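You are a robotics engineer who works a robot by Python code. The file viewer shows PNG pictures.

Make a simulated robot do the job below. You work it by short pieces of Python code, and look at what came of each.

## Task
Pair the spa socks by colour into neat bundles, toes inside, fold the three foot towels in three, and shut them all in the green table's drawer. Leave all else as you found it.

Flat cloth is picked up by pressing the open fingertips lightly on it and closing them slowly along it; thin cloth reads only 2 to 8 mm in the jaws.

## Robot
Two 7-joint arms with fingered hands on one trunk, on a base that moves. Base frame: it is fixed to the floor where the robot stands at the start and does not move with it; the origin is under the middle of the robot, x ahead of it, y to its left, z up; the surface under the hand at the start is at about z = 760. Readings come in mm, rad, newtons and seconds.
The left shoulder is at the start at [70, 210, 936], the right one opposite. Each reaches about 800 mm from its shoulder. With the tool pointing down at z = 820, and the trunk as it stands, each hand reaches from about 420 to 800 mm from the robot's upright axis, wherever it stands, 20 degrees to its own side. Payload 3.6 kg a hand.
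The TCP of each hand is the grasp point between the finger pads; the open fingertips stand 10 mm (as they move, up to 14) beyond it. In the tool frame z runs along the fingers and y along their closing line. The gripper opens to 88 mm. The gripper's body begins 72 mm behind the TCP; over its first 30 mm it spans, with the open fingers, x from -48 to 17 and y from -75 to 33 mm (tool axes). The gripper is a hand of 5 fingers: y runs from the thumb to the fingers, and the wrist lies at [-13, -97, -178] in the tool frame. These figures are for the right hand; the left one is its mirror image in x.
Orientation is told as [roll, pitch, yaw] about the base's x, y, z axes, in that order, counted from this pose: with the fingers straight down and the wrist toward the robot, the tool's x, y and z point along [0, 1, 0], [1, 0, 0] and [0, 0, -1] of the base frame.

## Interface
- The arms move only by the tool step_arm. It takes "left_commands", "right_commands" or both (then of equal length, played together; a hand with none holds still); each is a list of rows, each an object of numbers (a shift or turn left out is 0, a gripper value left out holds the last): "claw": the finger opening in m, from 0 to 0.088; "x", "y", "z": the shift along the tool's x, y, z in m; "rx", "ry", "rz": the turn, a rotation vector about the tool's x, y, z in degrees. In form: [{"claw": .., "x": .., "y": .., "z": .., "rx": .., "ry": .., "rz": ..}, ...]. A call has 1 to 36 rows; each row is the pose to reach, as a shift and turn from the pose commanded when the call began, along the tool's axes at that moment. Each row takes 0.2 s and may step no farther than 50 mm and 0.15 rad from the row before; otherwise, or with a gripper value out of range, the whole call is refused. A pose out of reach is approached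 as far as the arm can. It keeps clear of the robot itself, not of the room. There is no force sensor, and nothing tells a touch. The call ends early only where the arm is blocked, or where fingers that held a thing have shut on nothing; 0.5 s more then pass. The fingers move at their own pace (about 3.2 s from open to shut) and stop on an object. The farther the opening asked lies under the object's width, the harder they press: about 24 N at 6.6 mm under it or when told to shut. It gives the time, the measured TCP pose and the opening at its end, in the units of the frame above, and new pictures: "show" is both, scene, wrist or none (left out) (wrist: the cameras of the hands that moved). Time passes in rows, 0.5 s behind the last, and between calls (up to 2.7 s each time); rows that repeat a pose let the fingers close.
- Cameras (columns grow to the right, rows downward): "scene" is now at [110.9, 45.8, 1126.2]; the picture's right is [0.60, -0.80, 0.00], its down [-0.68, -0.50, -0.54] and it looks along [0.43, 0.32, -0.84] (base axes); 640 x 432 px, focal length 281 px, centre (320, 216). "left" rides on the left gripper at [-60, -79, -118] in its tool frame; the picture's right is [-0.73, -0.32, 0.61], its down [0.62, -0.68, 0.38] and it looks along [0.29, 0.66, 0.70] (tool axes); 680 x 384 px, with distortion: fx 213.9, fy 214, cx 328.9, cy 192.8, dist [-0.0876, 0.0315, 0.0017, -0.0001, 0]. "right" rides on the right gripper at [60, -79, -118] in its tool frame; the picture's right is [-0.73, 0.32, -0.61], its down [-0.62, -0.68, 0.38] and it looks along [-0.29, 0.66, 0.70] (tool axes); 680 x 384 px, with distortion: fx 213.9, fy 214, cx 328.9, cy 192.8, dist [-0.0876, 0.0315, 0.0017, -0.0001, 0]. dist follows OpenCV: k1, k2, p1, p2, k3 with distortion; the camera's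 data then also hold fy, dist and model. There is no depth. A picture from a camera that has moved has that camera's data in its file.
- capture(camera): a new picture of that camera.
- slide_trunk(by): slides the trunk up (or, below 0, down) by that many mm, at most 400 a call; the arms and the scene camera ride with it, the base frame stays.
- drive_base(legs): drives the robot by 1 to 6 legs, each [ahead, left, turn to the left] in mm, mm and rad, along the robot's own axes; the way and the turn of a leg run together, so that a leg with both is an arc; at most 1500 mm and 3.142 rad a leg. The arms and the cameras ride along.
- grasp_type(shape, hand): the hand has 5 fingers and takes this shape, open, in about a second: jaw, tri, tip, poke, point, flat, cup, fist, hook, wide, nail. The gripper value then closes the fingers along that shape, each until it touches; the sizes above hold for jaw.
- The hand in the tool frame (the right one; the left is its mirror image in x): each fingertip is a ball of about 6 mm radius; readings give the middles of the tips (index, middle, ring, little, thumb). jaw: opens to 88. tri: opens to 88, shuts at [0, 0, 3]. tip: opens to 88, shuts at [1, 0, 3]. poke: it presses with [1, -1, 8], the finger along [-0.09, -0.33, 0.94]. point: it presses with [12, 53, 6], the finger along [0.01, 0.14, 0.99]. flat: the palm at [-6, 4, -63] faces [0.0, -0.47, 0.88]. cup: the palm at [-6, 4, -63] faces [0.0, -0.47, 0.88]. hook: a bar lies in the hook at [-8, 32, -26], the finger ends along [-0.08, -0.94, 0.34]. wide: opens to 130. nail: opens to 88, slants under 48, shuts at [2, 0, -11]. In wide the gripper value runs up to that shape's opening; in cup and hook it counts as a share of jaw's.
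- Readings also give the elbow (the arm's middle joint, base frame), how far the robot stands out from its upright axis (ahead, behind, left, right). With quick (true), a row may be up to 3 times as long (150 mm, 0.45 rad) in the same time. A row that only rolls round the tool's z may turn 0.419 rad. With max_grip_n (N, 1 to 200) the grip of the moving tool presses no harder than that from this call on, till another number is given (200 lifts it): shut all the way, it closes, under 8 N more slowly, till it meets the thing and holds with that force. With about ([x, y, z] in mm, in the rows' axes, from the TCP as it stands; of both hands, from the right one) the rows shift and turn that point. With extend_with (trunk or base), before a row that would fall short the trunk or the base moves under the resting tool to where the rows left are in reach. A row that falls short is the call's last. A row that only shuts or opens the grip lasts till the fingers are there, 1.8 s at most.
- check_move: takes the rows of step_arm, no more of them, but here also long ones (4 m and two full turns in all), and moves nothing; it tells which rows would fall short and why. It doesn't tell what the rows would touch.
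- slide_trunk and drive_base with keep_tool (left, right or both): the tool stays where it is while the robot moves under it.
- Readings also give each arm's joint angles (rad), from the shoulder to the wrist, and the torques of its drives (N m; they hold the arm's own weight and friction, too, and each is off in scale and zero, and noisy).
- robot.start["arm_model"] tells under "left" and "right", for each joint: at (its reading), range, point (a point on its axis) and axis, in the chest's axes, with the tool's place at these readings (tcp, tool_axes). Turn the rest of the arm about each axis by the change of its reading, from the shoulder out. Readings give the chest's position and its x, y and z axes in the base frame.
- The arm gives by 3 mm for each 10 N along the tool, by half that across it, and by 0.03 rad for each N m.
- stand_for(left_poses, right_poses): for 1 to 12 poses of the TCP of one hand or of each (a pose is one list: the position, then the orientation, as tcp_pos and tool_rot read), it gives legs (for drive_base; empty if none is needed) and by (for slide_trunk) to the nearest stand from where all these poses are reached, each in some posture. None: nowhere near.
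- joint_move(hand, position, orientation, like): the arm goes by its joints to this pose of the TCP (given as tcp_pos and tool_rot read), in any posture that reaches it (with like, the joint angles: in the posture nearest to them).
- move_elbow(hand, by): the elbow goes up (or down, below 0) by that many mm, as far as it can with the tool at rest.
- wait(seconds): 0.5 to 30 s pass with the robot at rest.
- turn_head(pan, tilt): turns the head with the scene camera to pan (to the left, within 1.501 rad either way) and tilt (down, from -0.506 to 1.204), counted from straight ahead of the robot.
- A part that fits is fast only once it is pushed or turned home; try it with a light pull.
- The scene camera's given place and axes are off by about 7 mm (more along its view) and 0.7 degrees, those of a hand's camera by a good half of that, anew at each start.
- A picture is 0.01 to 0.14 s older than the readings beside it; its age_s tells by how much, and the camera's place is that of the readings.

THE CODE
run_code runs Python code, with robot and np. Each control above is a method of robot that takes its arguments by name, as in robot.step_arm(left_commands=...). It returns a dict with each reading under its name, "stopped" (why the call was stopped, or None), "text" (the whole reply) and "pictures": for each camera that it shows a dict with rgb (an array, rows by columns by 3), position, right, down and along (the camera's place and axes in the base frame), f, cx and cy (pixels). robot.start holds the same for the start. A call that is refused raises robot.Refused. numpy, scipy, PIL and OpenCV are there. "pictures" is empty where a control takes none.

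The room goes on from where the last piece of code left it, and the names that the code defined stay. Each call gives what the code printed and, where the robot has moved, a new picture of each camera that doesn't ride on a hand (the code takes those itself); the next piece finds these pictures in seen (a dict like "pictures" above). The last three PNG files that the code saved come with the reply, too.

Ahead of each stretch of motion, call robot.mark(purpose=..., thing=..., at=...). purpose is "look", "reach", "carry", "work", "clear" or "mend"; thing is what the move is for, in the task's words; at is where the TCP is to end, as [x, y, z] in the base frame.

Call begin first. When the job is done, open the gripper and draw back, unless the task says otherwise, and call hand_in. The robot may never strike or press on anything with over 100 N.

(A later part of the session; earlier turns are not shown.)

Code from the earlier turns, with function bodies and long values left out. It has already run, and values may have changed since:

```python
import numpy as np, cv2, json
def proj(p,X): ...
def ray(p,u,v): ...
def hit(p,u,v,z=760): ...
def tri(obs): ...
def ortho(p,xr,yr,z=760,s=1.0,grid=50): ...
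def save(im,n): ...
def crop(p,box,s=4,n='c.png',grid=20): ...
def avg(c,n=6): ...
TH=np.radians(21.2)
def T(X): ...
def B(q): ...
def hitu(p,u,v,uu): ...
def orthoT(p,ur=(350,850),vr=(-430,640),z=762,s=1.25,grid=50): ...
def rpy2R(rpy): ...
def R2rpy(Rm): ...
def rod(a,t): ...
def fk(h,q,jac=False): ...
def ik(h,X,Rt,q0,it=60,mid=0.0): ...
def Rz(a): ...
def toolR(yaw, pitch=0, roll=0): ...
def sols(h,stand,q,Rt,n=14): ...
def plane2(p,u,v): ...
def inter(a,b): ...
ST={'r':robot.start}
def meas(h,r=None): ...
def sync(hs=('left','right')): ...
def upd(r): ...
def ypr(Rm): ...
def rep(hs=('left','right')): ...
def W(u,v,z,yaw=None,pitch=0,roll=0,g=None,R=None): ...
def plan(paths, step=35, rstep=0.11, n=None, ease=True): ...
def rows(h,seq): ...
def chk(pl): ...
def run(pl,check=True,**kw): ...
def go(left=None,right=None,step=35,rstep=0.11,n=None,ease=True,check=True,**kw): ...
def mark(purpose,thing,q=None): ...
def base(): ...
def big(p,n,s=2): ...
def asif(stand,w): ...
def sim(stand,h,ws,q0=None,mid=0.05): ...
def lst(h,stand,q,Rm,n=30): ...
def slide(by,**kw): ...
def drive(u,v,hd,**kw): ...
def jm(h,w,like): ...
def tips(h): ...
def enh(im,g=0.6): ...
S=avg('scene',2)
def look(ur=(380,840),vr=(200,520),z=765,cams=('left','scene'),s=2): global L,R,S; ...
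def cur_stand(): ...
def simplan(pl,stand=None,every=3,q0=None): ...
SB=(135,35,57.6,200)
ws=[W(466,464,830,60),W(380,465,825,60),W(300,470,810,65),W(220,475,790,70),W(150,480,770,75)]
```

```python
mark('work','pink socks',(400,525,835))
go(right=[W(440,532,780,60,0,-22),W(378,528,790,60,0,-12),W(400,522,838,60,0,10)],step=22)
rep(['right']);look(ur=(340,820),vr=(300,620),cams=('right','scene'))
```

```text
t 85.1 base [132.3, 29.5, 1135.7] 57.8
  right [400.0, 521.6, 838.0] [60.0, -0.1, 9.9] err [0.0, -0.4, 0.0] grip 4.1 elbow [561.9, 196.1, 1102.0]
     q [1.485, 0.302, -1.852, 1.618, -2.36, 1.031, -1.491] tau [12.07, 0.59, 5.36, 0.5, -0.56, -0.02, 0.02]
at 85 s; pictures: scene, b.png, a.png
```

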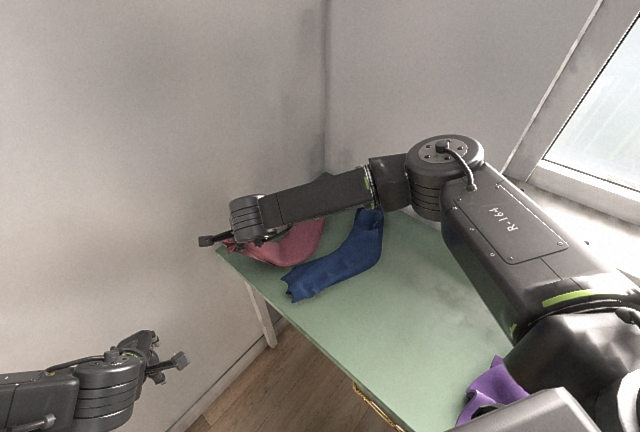

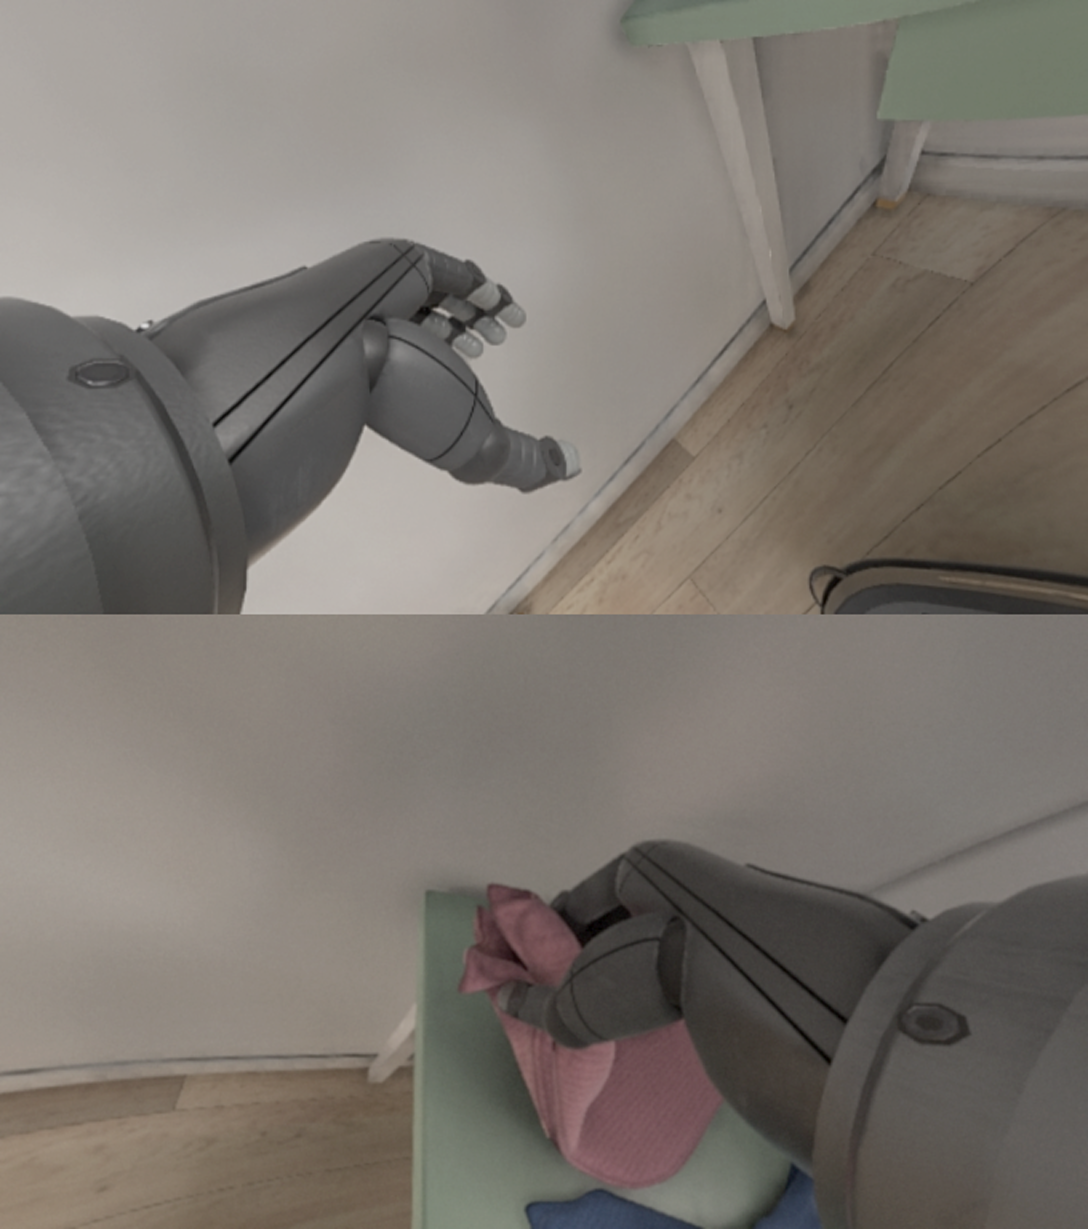

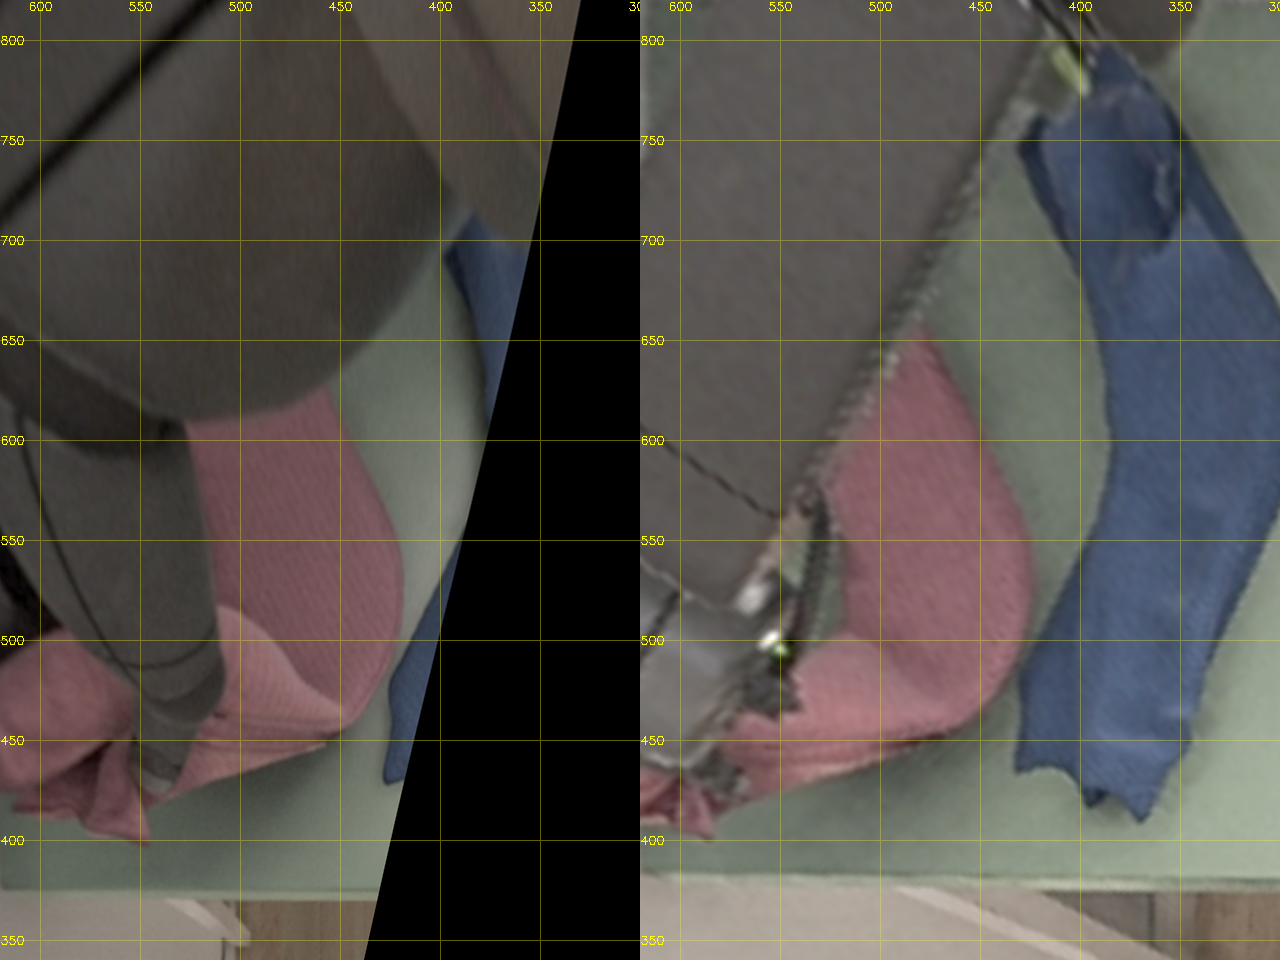

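```python
mark('work','pink socks',(486,488,798))
go(right=[W(432,510,828,60,0,30),W(465,497,812,60,0,46),W(486,488,798,60,0,52)],step=16,rstep=0.1)
rep(['right']);look(ur=(340,820),vr=(300,620),cams=('right','scene'));crop(S,(180,170,400,330),5,'c.png')
```

```text
t 88.4 base [132.3, 29.5, 1135.7] 57.8
  right [485.3, 487.6, 798.6] [60.2, 0.3, 52.0] err [-0.7, -0.4, 0.6] grip 4.1 elbow [621.9, 74.1, 1033.0]
     q [1.169, 0.717, -1.751, 1.513, -2.445, 0.072, -1.426] tau [10.3, 2.25, 5.28, 1.61, -0.23, -0.44, -0.04]
at 88 s; pictures: scene, b.png, a.png, c.png
```

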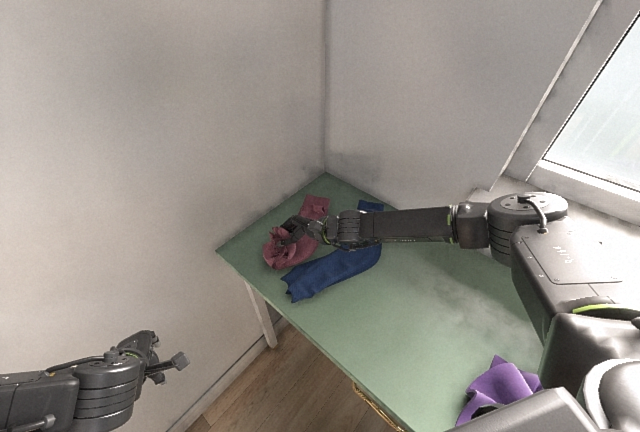

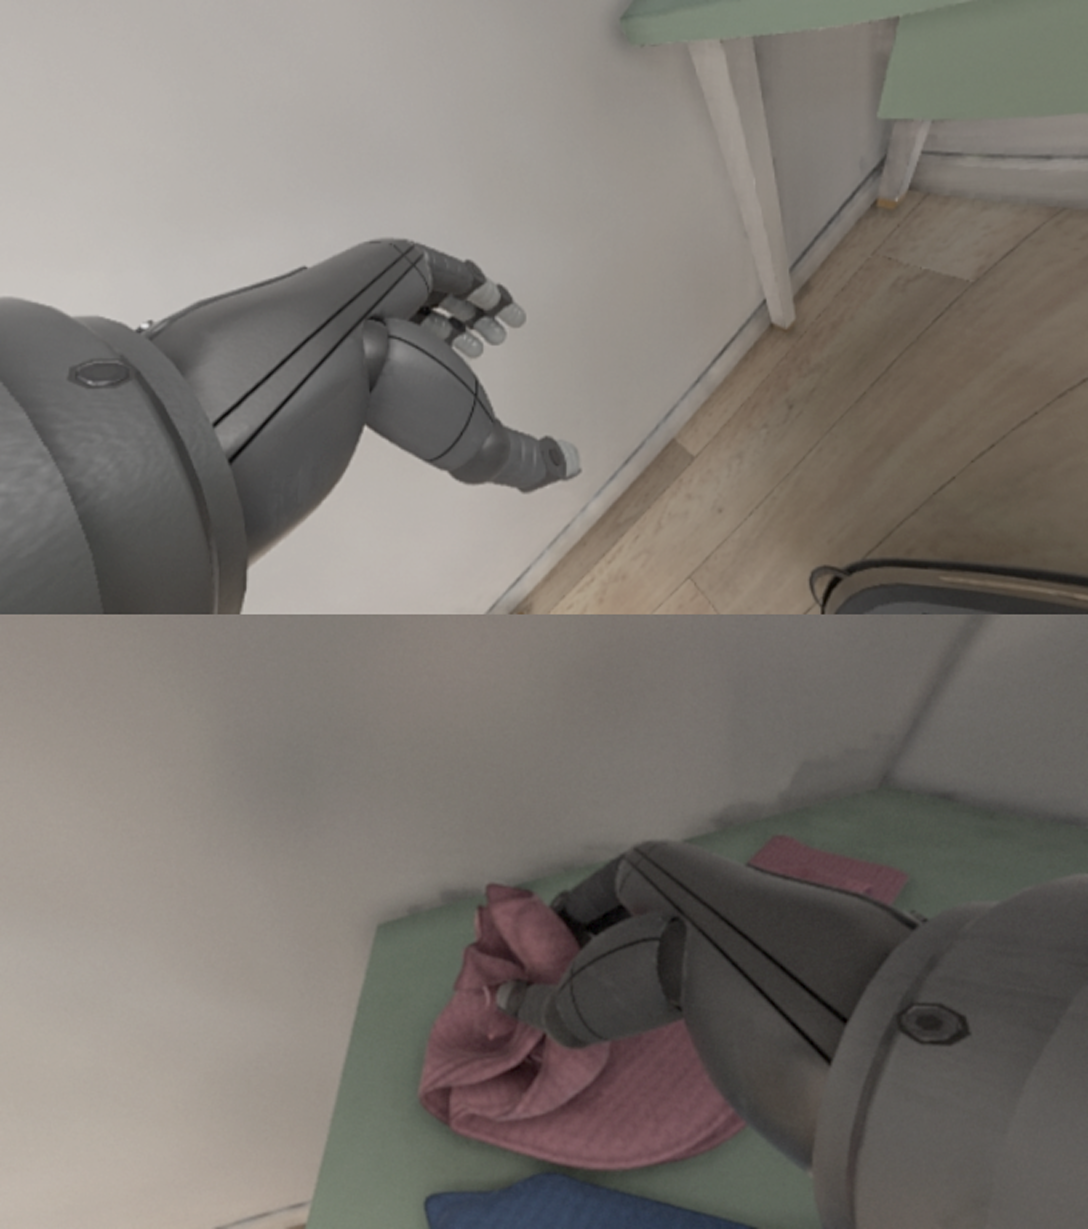

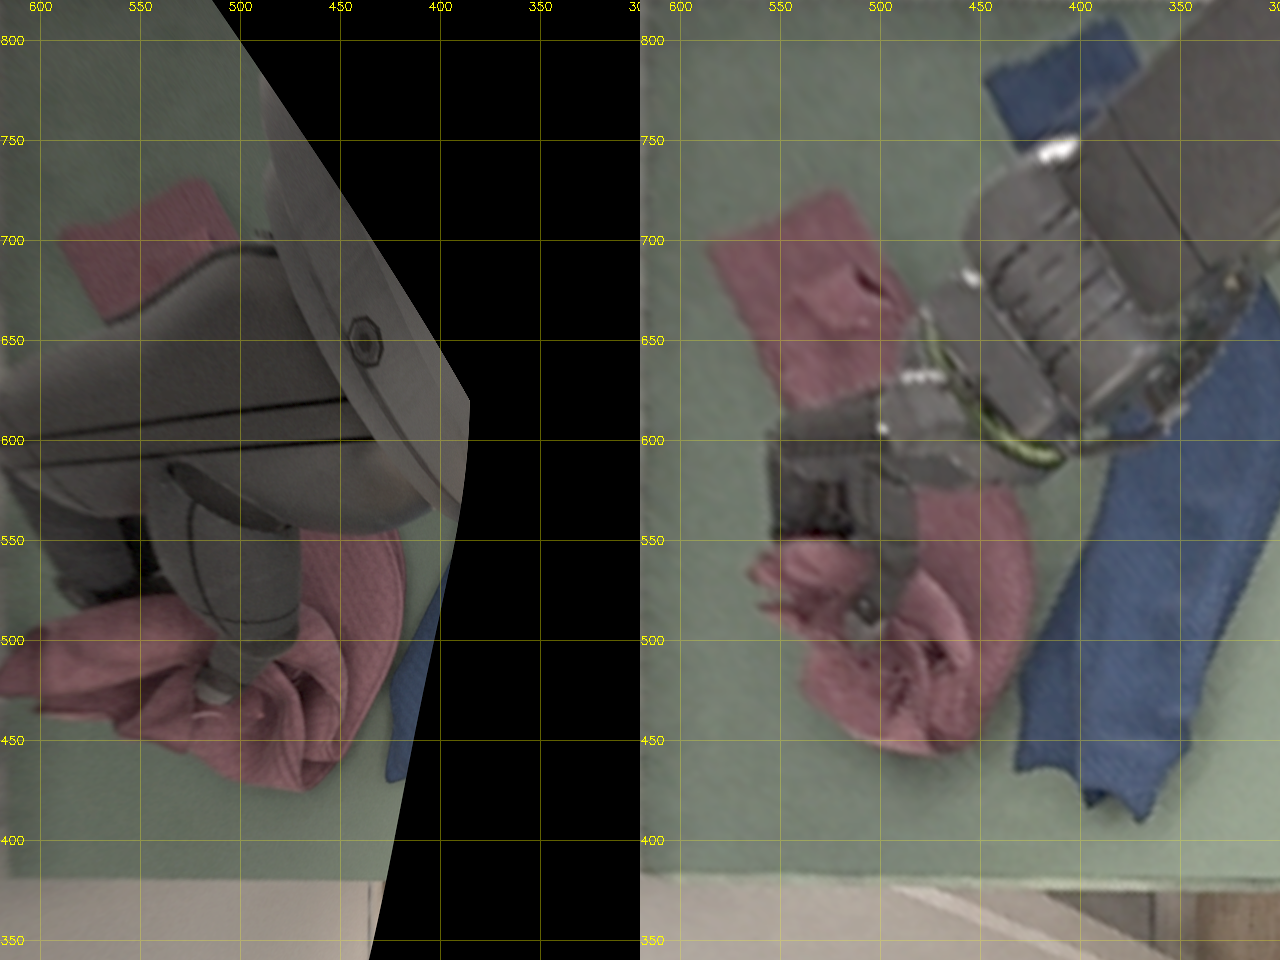

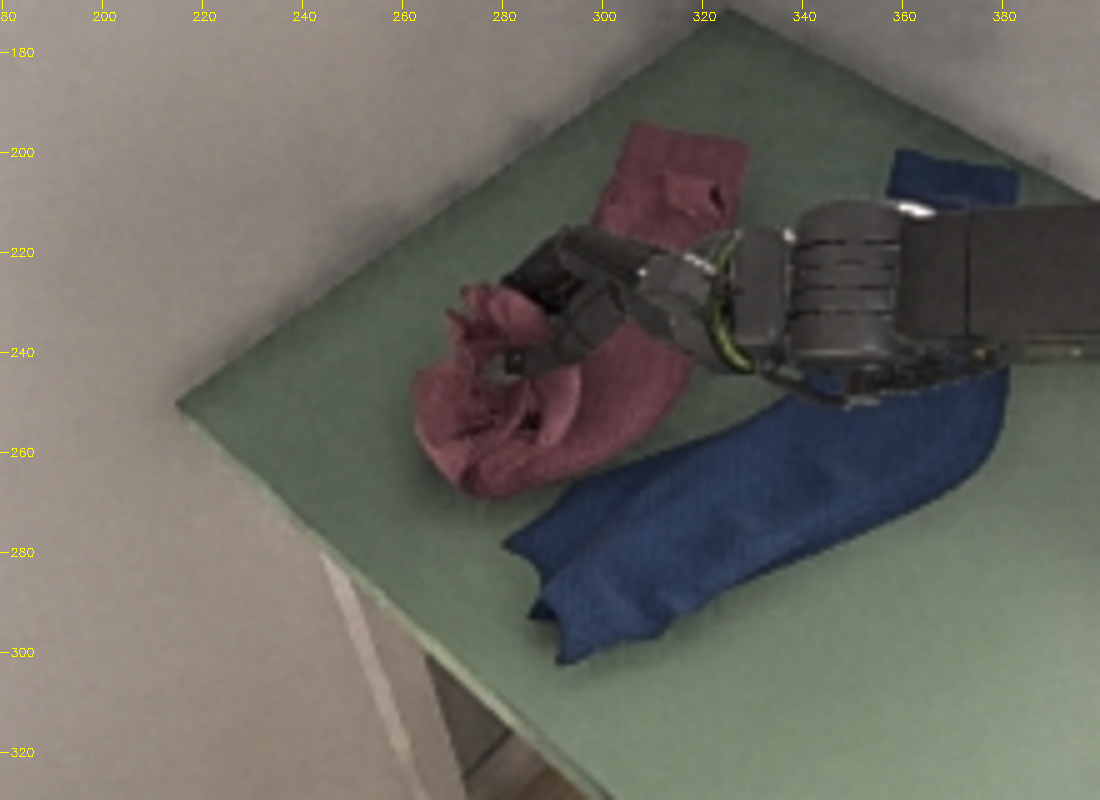

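```python
mark('work','pink socks',(560,484,806))
pl=plan({'right':[W(520,485,812,68,0,62),W(560,484,807,75,0,68)]},step=16,rstep=0.1);print(chk(pl));simplan(pl,every=2)
run(pl)
rep(['right']);look(ur=(340,820),vr=(300,620),cams=('right','scene'));crop(S,(180,170,400,330),5,'c.png')
```

```text
every row is in reach
    right [491.0, 488.0, 801.0] [61.0, -0.0, 53.0] e0 elb [622.0, 83.0, 1046.0] wr [576.0, 330.0, 897.0] [1.24, 0.69, -1.86, 1.46, -2.39, -0.02, -1.41]
    right [515.0, 485.0, 812.0] [67.0, -0.0, 60.0] e0 elb [619.0, 109.0, 1077.0] wr [624.0, 333.0, 888.0] [1.41, 0.61, -2.19, 1.27, -2.35, -0.42, -1.22]
    right [543.0, 484.0, 811.0] [72.0, -0.0, 66.0] e0 elb [604.0, 132.0, 1066.0] wr [673.0, 341.0, 873.0] [1.39, 0.52, -2.31, 0.98, -2.42, -0.76, -1.03]
    right [560.0, 484.0, 807.0] [75.0, -0.0, 68.0] e0 elb [587.0, 146.0, 1044.0] wr [699.0, 346.0, 862.0] [1.31, 0.44, -2.33, 0.73, -2.44, -0.97, -0.92]
t 90.2 base [132.3, 29.5, 1135.7] 57.8
  right [559.6, 484.1, 807.1] [75.0, -0.0, 67.7] err [-0.4, 0.1, 0.1] grip 4.1 elbow [593.1, 141.0, 1048.0]
     q [1.323, 0.475, -2.286, 0.787, -2.492, -0.932, -0.93] tau [12.13, 1.56, 2.96, -1.62, 0.49, -0.44, -0.04]
at 90 s; pictures: scene, b.png, a.png, c.png
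```

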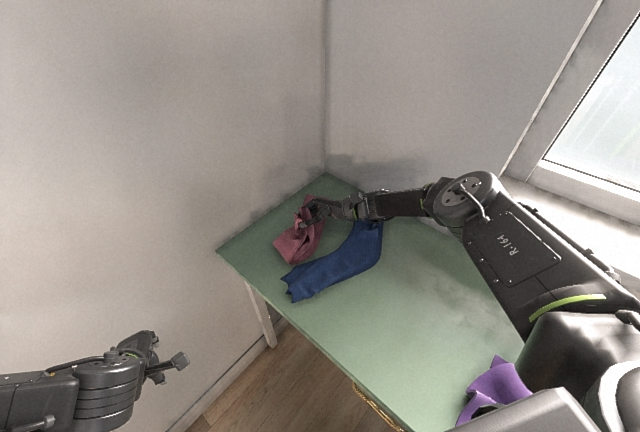

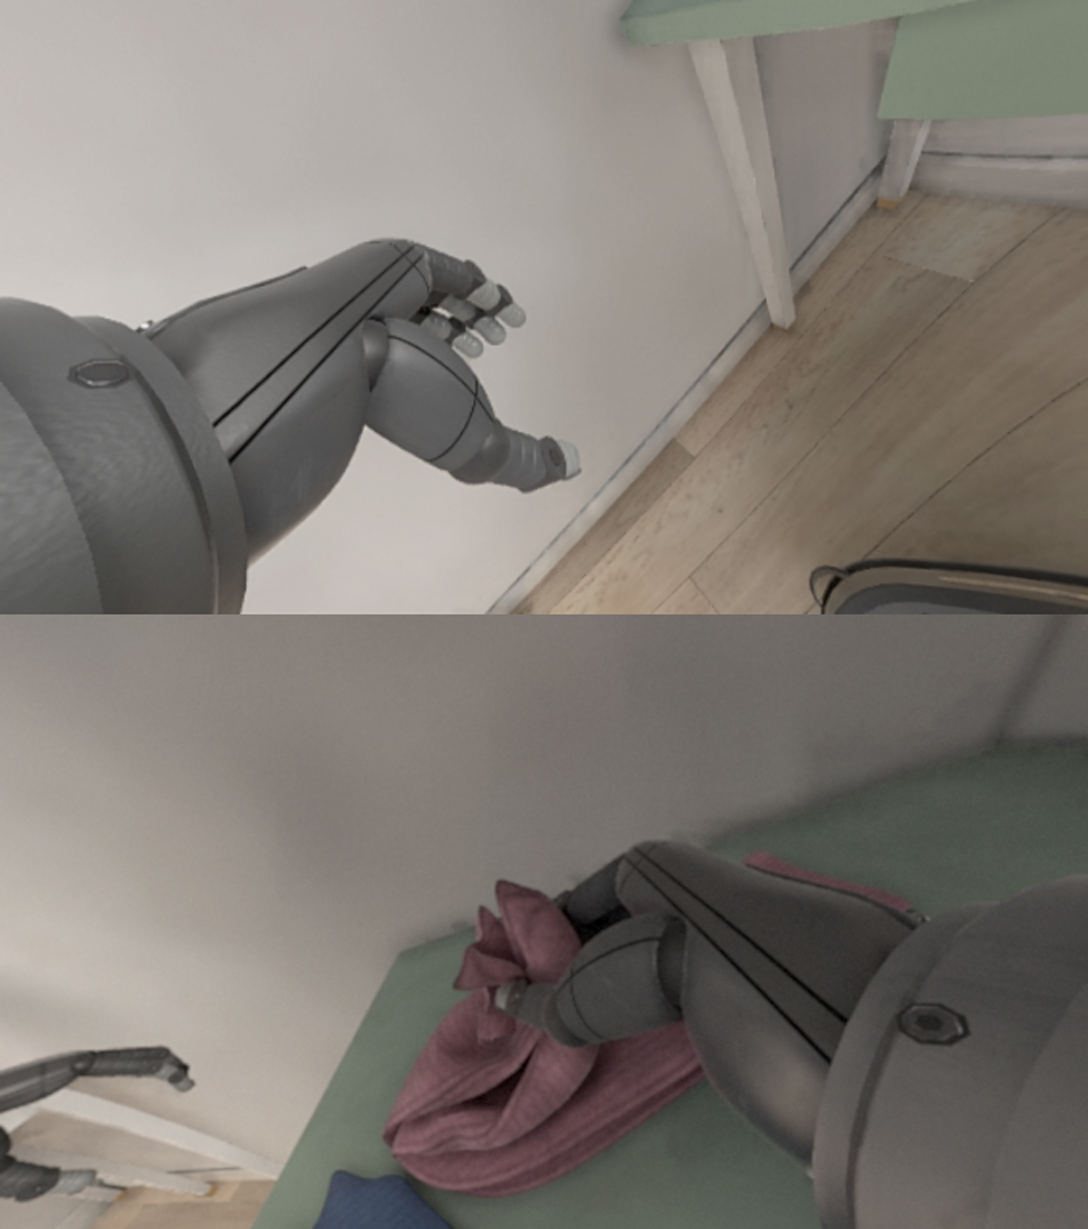

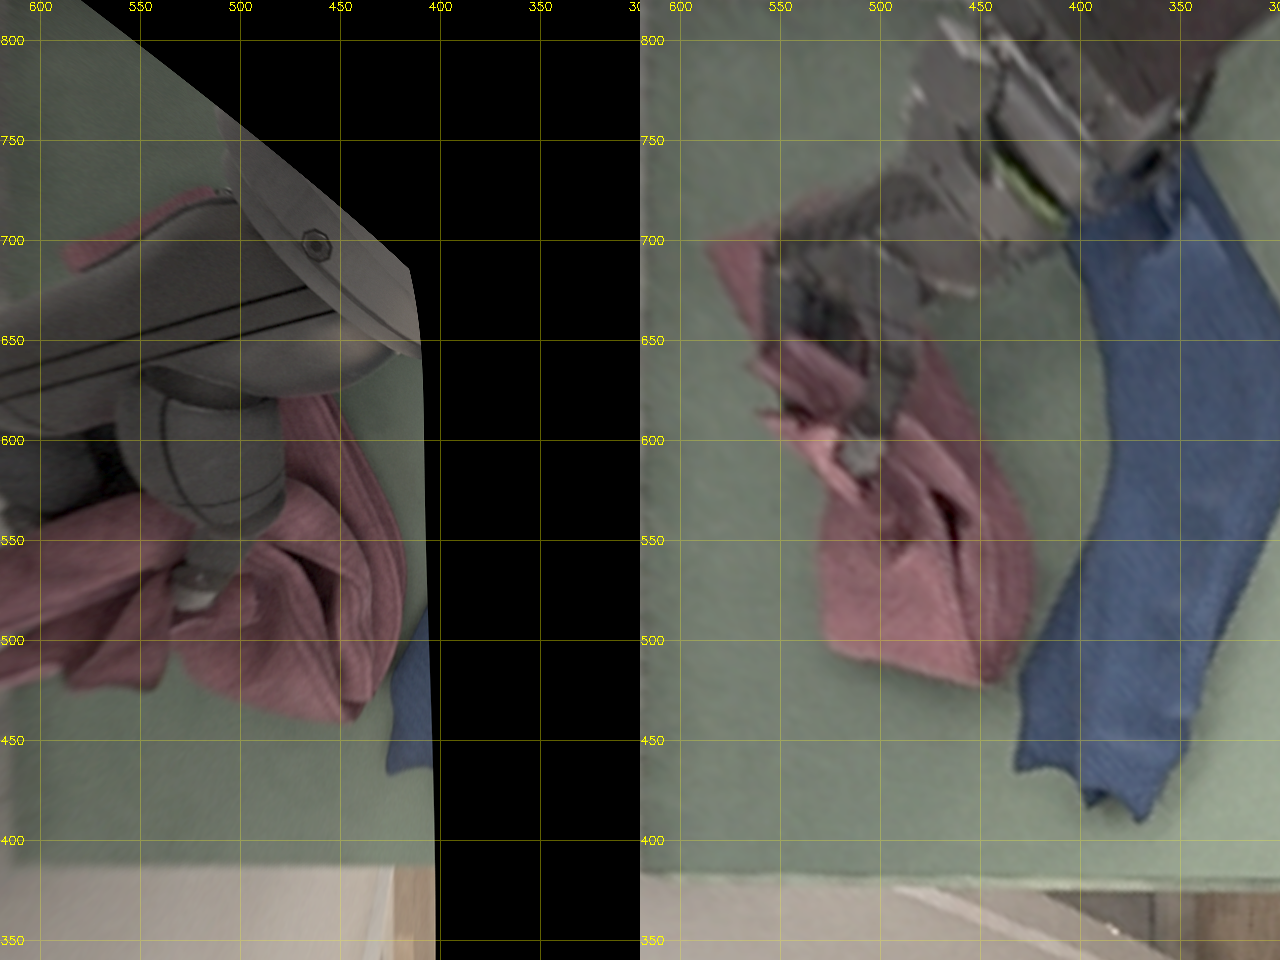

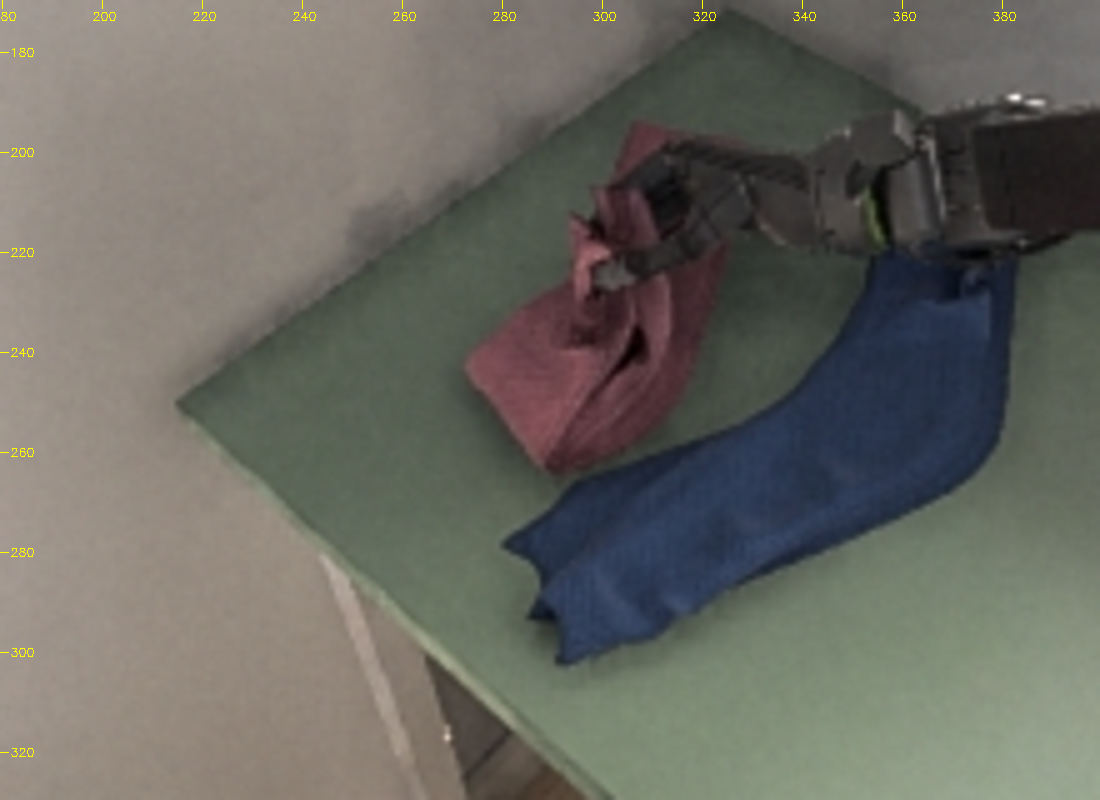

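```python
mark('clear','pink socks',(610,470,860))
go(right=[W(562,483,809,75,0,66,g=0.055)],n=8,ease=False)
go(right=[W(585,476,835,75,0,55,g=0.07),W(620,470,870,80,0,30,g=0.08)],step=22)
rep(['right']);look(ur=(340,820),vr=(300,620),cams=('right','scene'));crop(S,(180,170,400,330),5,'c.png')
```

```text
CHECK: right hand would fall short: row 9 (row 9: joint 3, 5 at its end (1 is at the shoulder); short by 4.0 mm and 0.035 rad; another posture of the arm reaches the last pose; with extend_with the robot looks for a place from which the rows are in reach)
Traceback (most recent call last):
  File "code35", line 4, in <module>
    go(right=[W(585,476,835,75,0,55,g=0.07),W(620,470,870,80,0,30,g=0.08)],step=22)
    ~~^^^^^^^^^^^^^^^^^^^^^^^^^^^^^^^^^^^^^^^^^^^^^^^^^^^^^^^^^^^^^^^^^^^^^^^^^^^^^
  File "code8", line 73, in go
    return run(plan(p,step,rstep,n,ease),check,**kw)
  File "code8", line 63, in run
    if t.strip()!='every row is in reach': print('CHECK:',t); raise RuntimeError('not in reach')
                                                              ^^^^^^^^^^^^^^^^^^^^^^^^^^^^^^^^^^
RuntimeError: not in reach
at 92 s; pictures: scene
```

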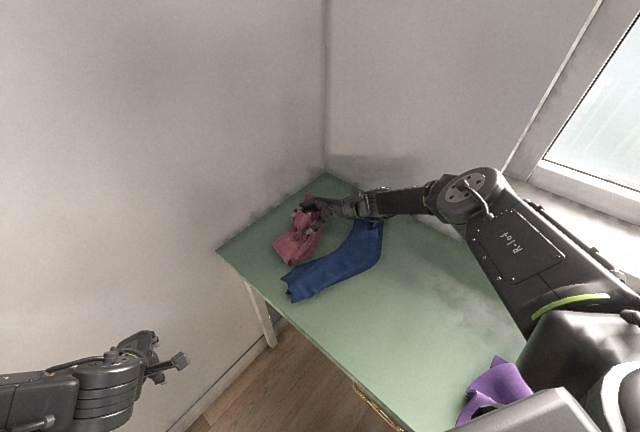

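```python
go(right=[W(580,476,835,73,0,58,g=0.07),W(590,465,875,68,0,45,g=0.08)],step=22)
rep(['right']);look(ur=(340,820),vr=(300,620),cams=('right','scene'));crop(S,(180,170,400,330),5,'c.png')
SC=cur_stand()
lst('right',SC,(682,540,770),toolR(112,0,0))
lst('right',SC,(682,540,770),toolR(26,0,0))
lst('right',SC,(500,480,810),toolR(90,0,-45))
lst('right',SC,(500,480,810),toolR(10,45,0))
```

```text
t 94.1 base [132.3, 29.5, 1135.6] 57.8
  right [589.6, 465.2, 875.3] [68.0, 0.2, 45.0] err [-0.4, 0.2, 0.3] grip 81.0 elbow [630.4, 93.3, 1170.0]
     q [1.799, 0.674, -2.48, 1.386, -2.621, -0.368, -0.941] tau [12.02, -1.05, 3.87, -1.29, 0.06, -0.18, -0.04]
right (np.float64(132.3), np.float64(29.5), np.float64(57.75358416902743), 199.5999999999999) (682, 540, 770) 0
right (np.float64(132.3), np.float64(29.5), np.float64(57.75358416902743), 199.5999999999999) (682, 540, 770) 21
     [1.11, -0.07, -0.22, 0.29, 2.82, 0.93, -2.25] elbow [478.0, 232.0, 1026.0] margin 0.05
     [1.11, -0.11, 0.09, 0.28, 2.53, 0.91, -2.3] elbow [474.0, 234.0, 1027.0] margin 0.25
     [1.12, -0.04, -0.45, 0.29, -0.12, -0.94, 0.93] elbow [481.0, 231.0, 1027.0] margin 0.25
     [1.12, -0.15, 0.34, 0.28, -0.83, -0.88, 0.81] elbow [472.0, 236.0, 1028.0] margin 0.25
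     [1.23, 0.04, -1.4, 0.28, 0.73, -0.9, 1.09] elbow [489.0, 230.0, 1037.0] margin 0.25
     [1.33, -0.21, 2.22, 0.29, -2.72, -0.66, 0.87] elbow [469.0, 244.0, 1048.0] margin 0.14
     [1.36, -0.02, -2.48, 0.28, 1.77, -0.75, 1.15] elbow [486.0, 236.0, 1049.0] margin 0.08
right (np.float64(132.3), np.float64(29.5), np.float64(57.75358416902743), 199.5999999999999) (500, 480, 810) 20
     [0.37, -0.05, -0.57, 1.63, -0.51, -1.26, -0.25] elbow [394.0, 103.0, 859.0] margin 0.16
     [0.23, -0.34, -0.27, 1.63, 2.45, 1.06, 2.58] elbow [304.0, 113.0, 864.0] margin 0.06
     [0.22, -0.37, -0.25, 1.63, -0.71, -1.04, -0.58] elbow [297.0, 115.0, 866.0] margin 0.03
     [0.22, -0.37, -0.25, 1.63, -0.71, -1.04, -0.58] elbow [297.0, 115.0, 866.0] margin 0.03
     [0.57, 0.18, -0.89, 1.63, -0.3, -1.38, 0.05] elbow [472.0, 110.0, 888.0] margin 0.03
     [1.48, 0.26, -2.09, 1.63, 0.42, -1.32, 1.02] elbow [555.0, 200.0, 1095.0] margin 0.10
     [1.72, 0.06, -2.44, 1.63, 0.61, -1.16, 1.31] elbow [512.0, 234.0, 1161.0] margin 0.13
right (np.float64(132.3), np.float64(29.5), np.float64(57.75358416902743), 199.5999999999999) (500, 480, 810) 18
     [0.34, -0.37, -0.45, 1.15, 1.56, 1.38, -1.66] elbow [309.0, 141.0, 879.0] margin 0.03
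     [0.34, -0.37, -0.45, 1.15, -1.58, -1.38, 1.49] elbow [309.0, 141.0, 879.0] margin 0.03
     [0.34, -0.37, -0.45, 1.15, -1.58, -1.38, 1.49] elbow [309.0, 141.0, 879.0] margin 0.03
     [0.34, -0.37, -0.44, 1.15, -1.59, -1.38, 1.49] elbow [308.0, 141.0, 880.0] margin 0.03
     [0.34, -0.37, -0.44, 1.15, 1.56, 1.38, -1.66] elbow [308.0, 141.0, 880.0] margin 0.03
     [0.34, -0.37, -0.44, 1.15, -1.59, -1.38, 1.49] elbow [308.0, 141.0, 880.0] margin 0.03
at 94 s; pictures: scene, b.png, a.png, c.png
```

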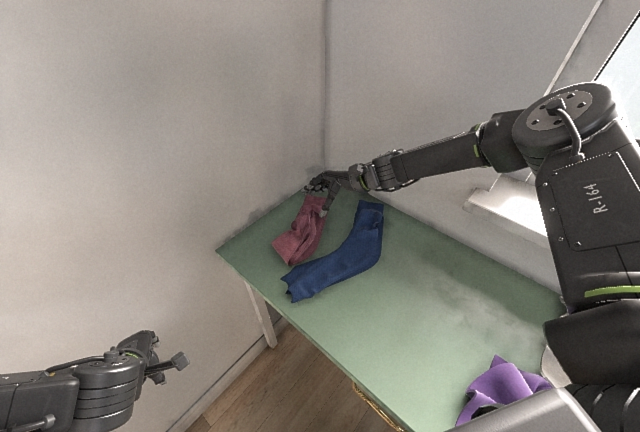

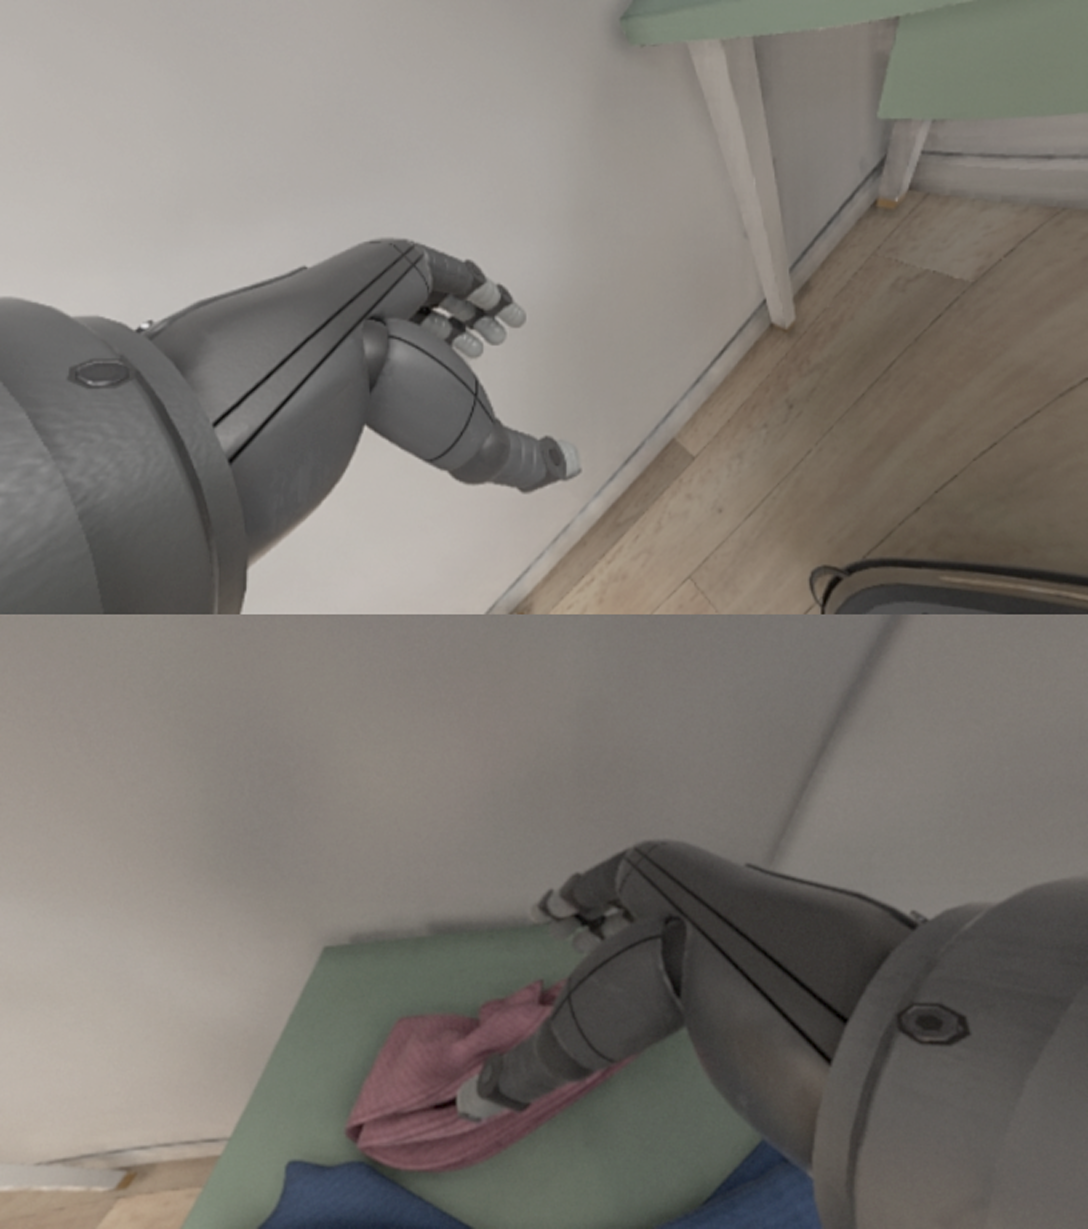

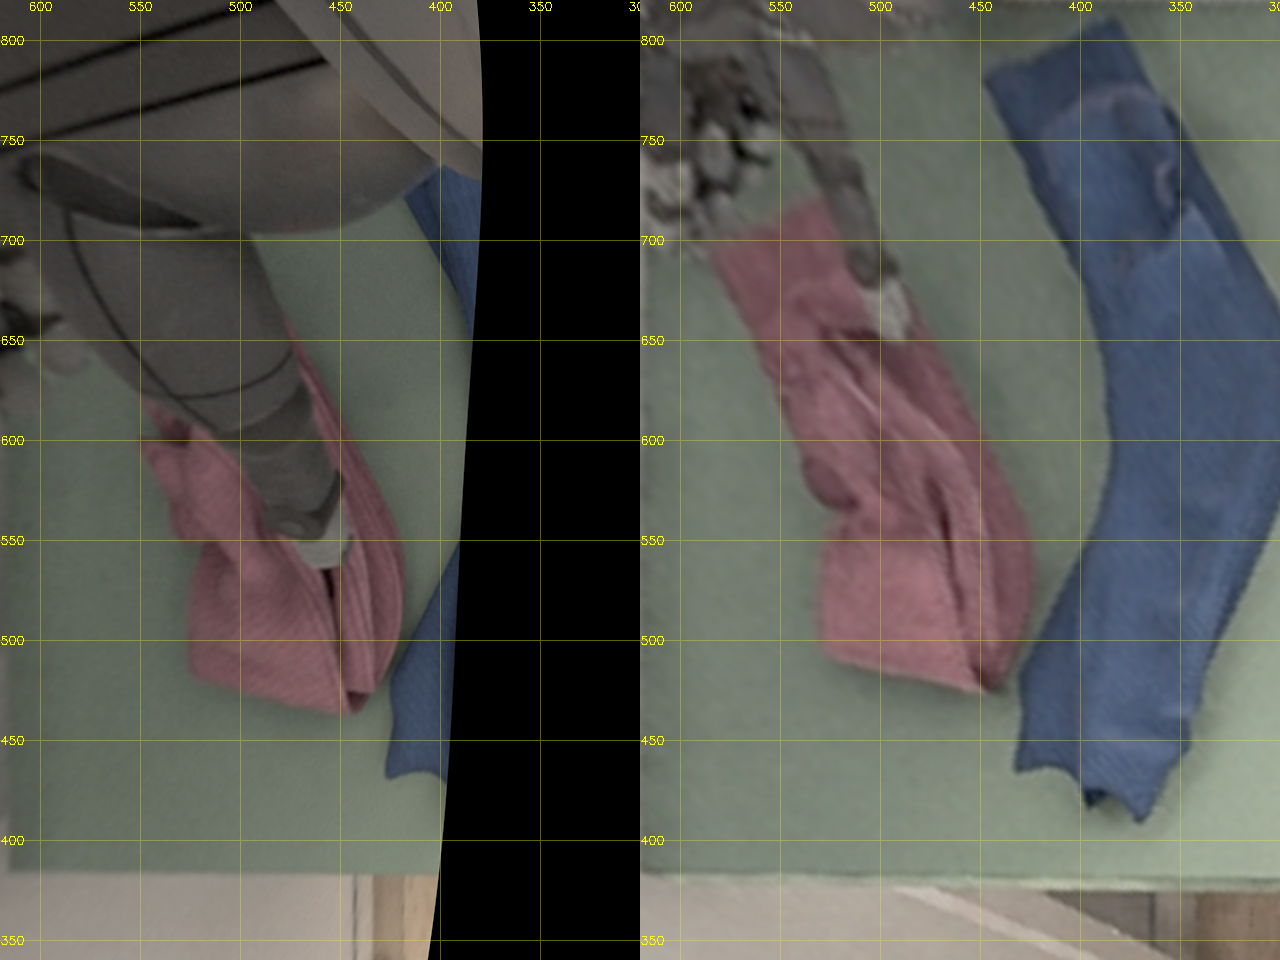

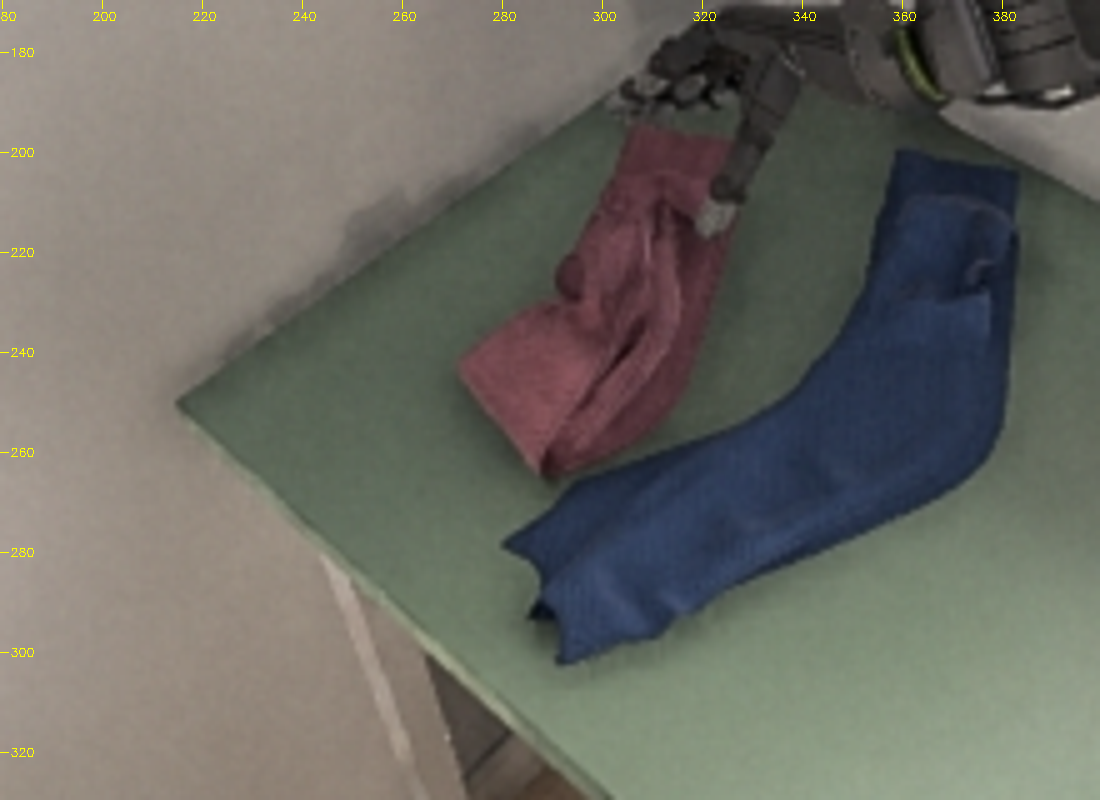

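```python
mark('reach','blue socks',(445,384,768))
pl=plan({'right':[W(520,440,870,62,0,25,g=0.08),W(450,388,820,70,0,-15,g=0.08),W(445,384,795,72,1,-25,g=0.08)]},step=30);print(chk(pl));simplan(pl,every=3)
run(pl);rep(['right']);look(ur=(340,820),vr=(240,560),cams=('right','scene'))
```

```text
every row is in reach
    right [582.0, 463.0, 875.0] [67.0, -0.0, 43.0] e0 elb [629.0, 94.0, 1176.0] wr [665.0, 323.0, 996.0] [1.82, 0.66, -2.5, 1.42, -2.62, -0.31, -0.93]
    right [526.0, 443.0, 871.0] [63.0, -0.0, 28.0] e0 elb [617.0, 101.0, 1216.0] wr [565.0, 315.0, 1023.0] [1.97, 0.6, -2.53, 1.79, -2.61, 0.21, -0.94]
    right [487.0, 418.0, 858.0] [65.0, 1.0, 10.0] e0 elb [590.0, 135.0, 1240.0] wr [485.0, 310.0, 1030.0] [2.03, 0.45, -2.54, 1.98, -2.51, 0.57, -1.05]
    right [458.0, 394.0, 834.0] [68.0, 0.0, -7.0] e0 elb [545.0, 186.0, 1243.0] wr [413.0, 306.0, 1011.0] [2.01, 0.23, -2.54, 2.05, -2.42, 0.87, -1.1]
    right [446.0, 384.0, 801.0] [72.0, 1.0, -23.0] e0 elb [501.0, 231.0, 1212.0] wr [359.0, 309.0, 968.0] [1.9, 0.03, -2.54, 1.99, -2.36, 1.12, -1.18]
    right [445.0, 384.0, 795.0] [72.0, 1.0, -25.0] e0 elb [497.0, 236.0, 1204.0] wr [353.0, 309.0, 960.0] [1.87, 0.01, -2.54, 1.98, -2.36, 1.16, -1.19]
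t 98.0 base [132.3, 29.5, 1134.3] 57.8
  right [445.1, 383.9, 795.1] [71.9, 1.3, -24.9] err [0.1, -0.1, 0.1] grip 81.0 elbow [547.1, 210.4, 1157.0]
     q [1.712, 0.215, -2.335, 2.004, -2.468, 1.349, -1.386] tau [10.21, 1.58, 3.45, 0.42, -0.66, 0.3, 0.06]
at 98 s; pictures: scene, b.png, a.png
```

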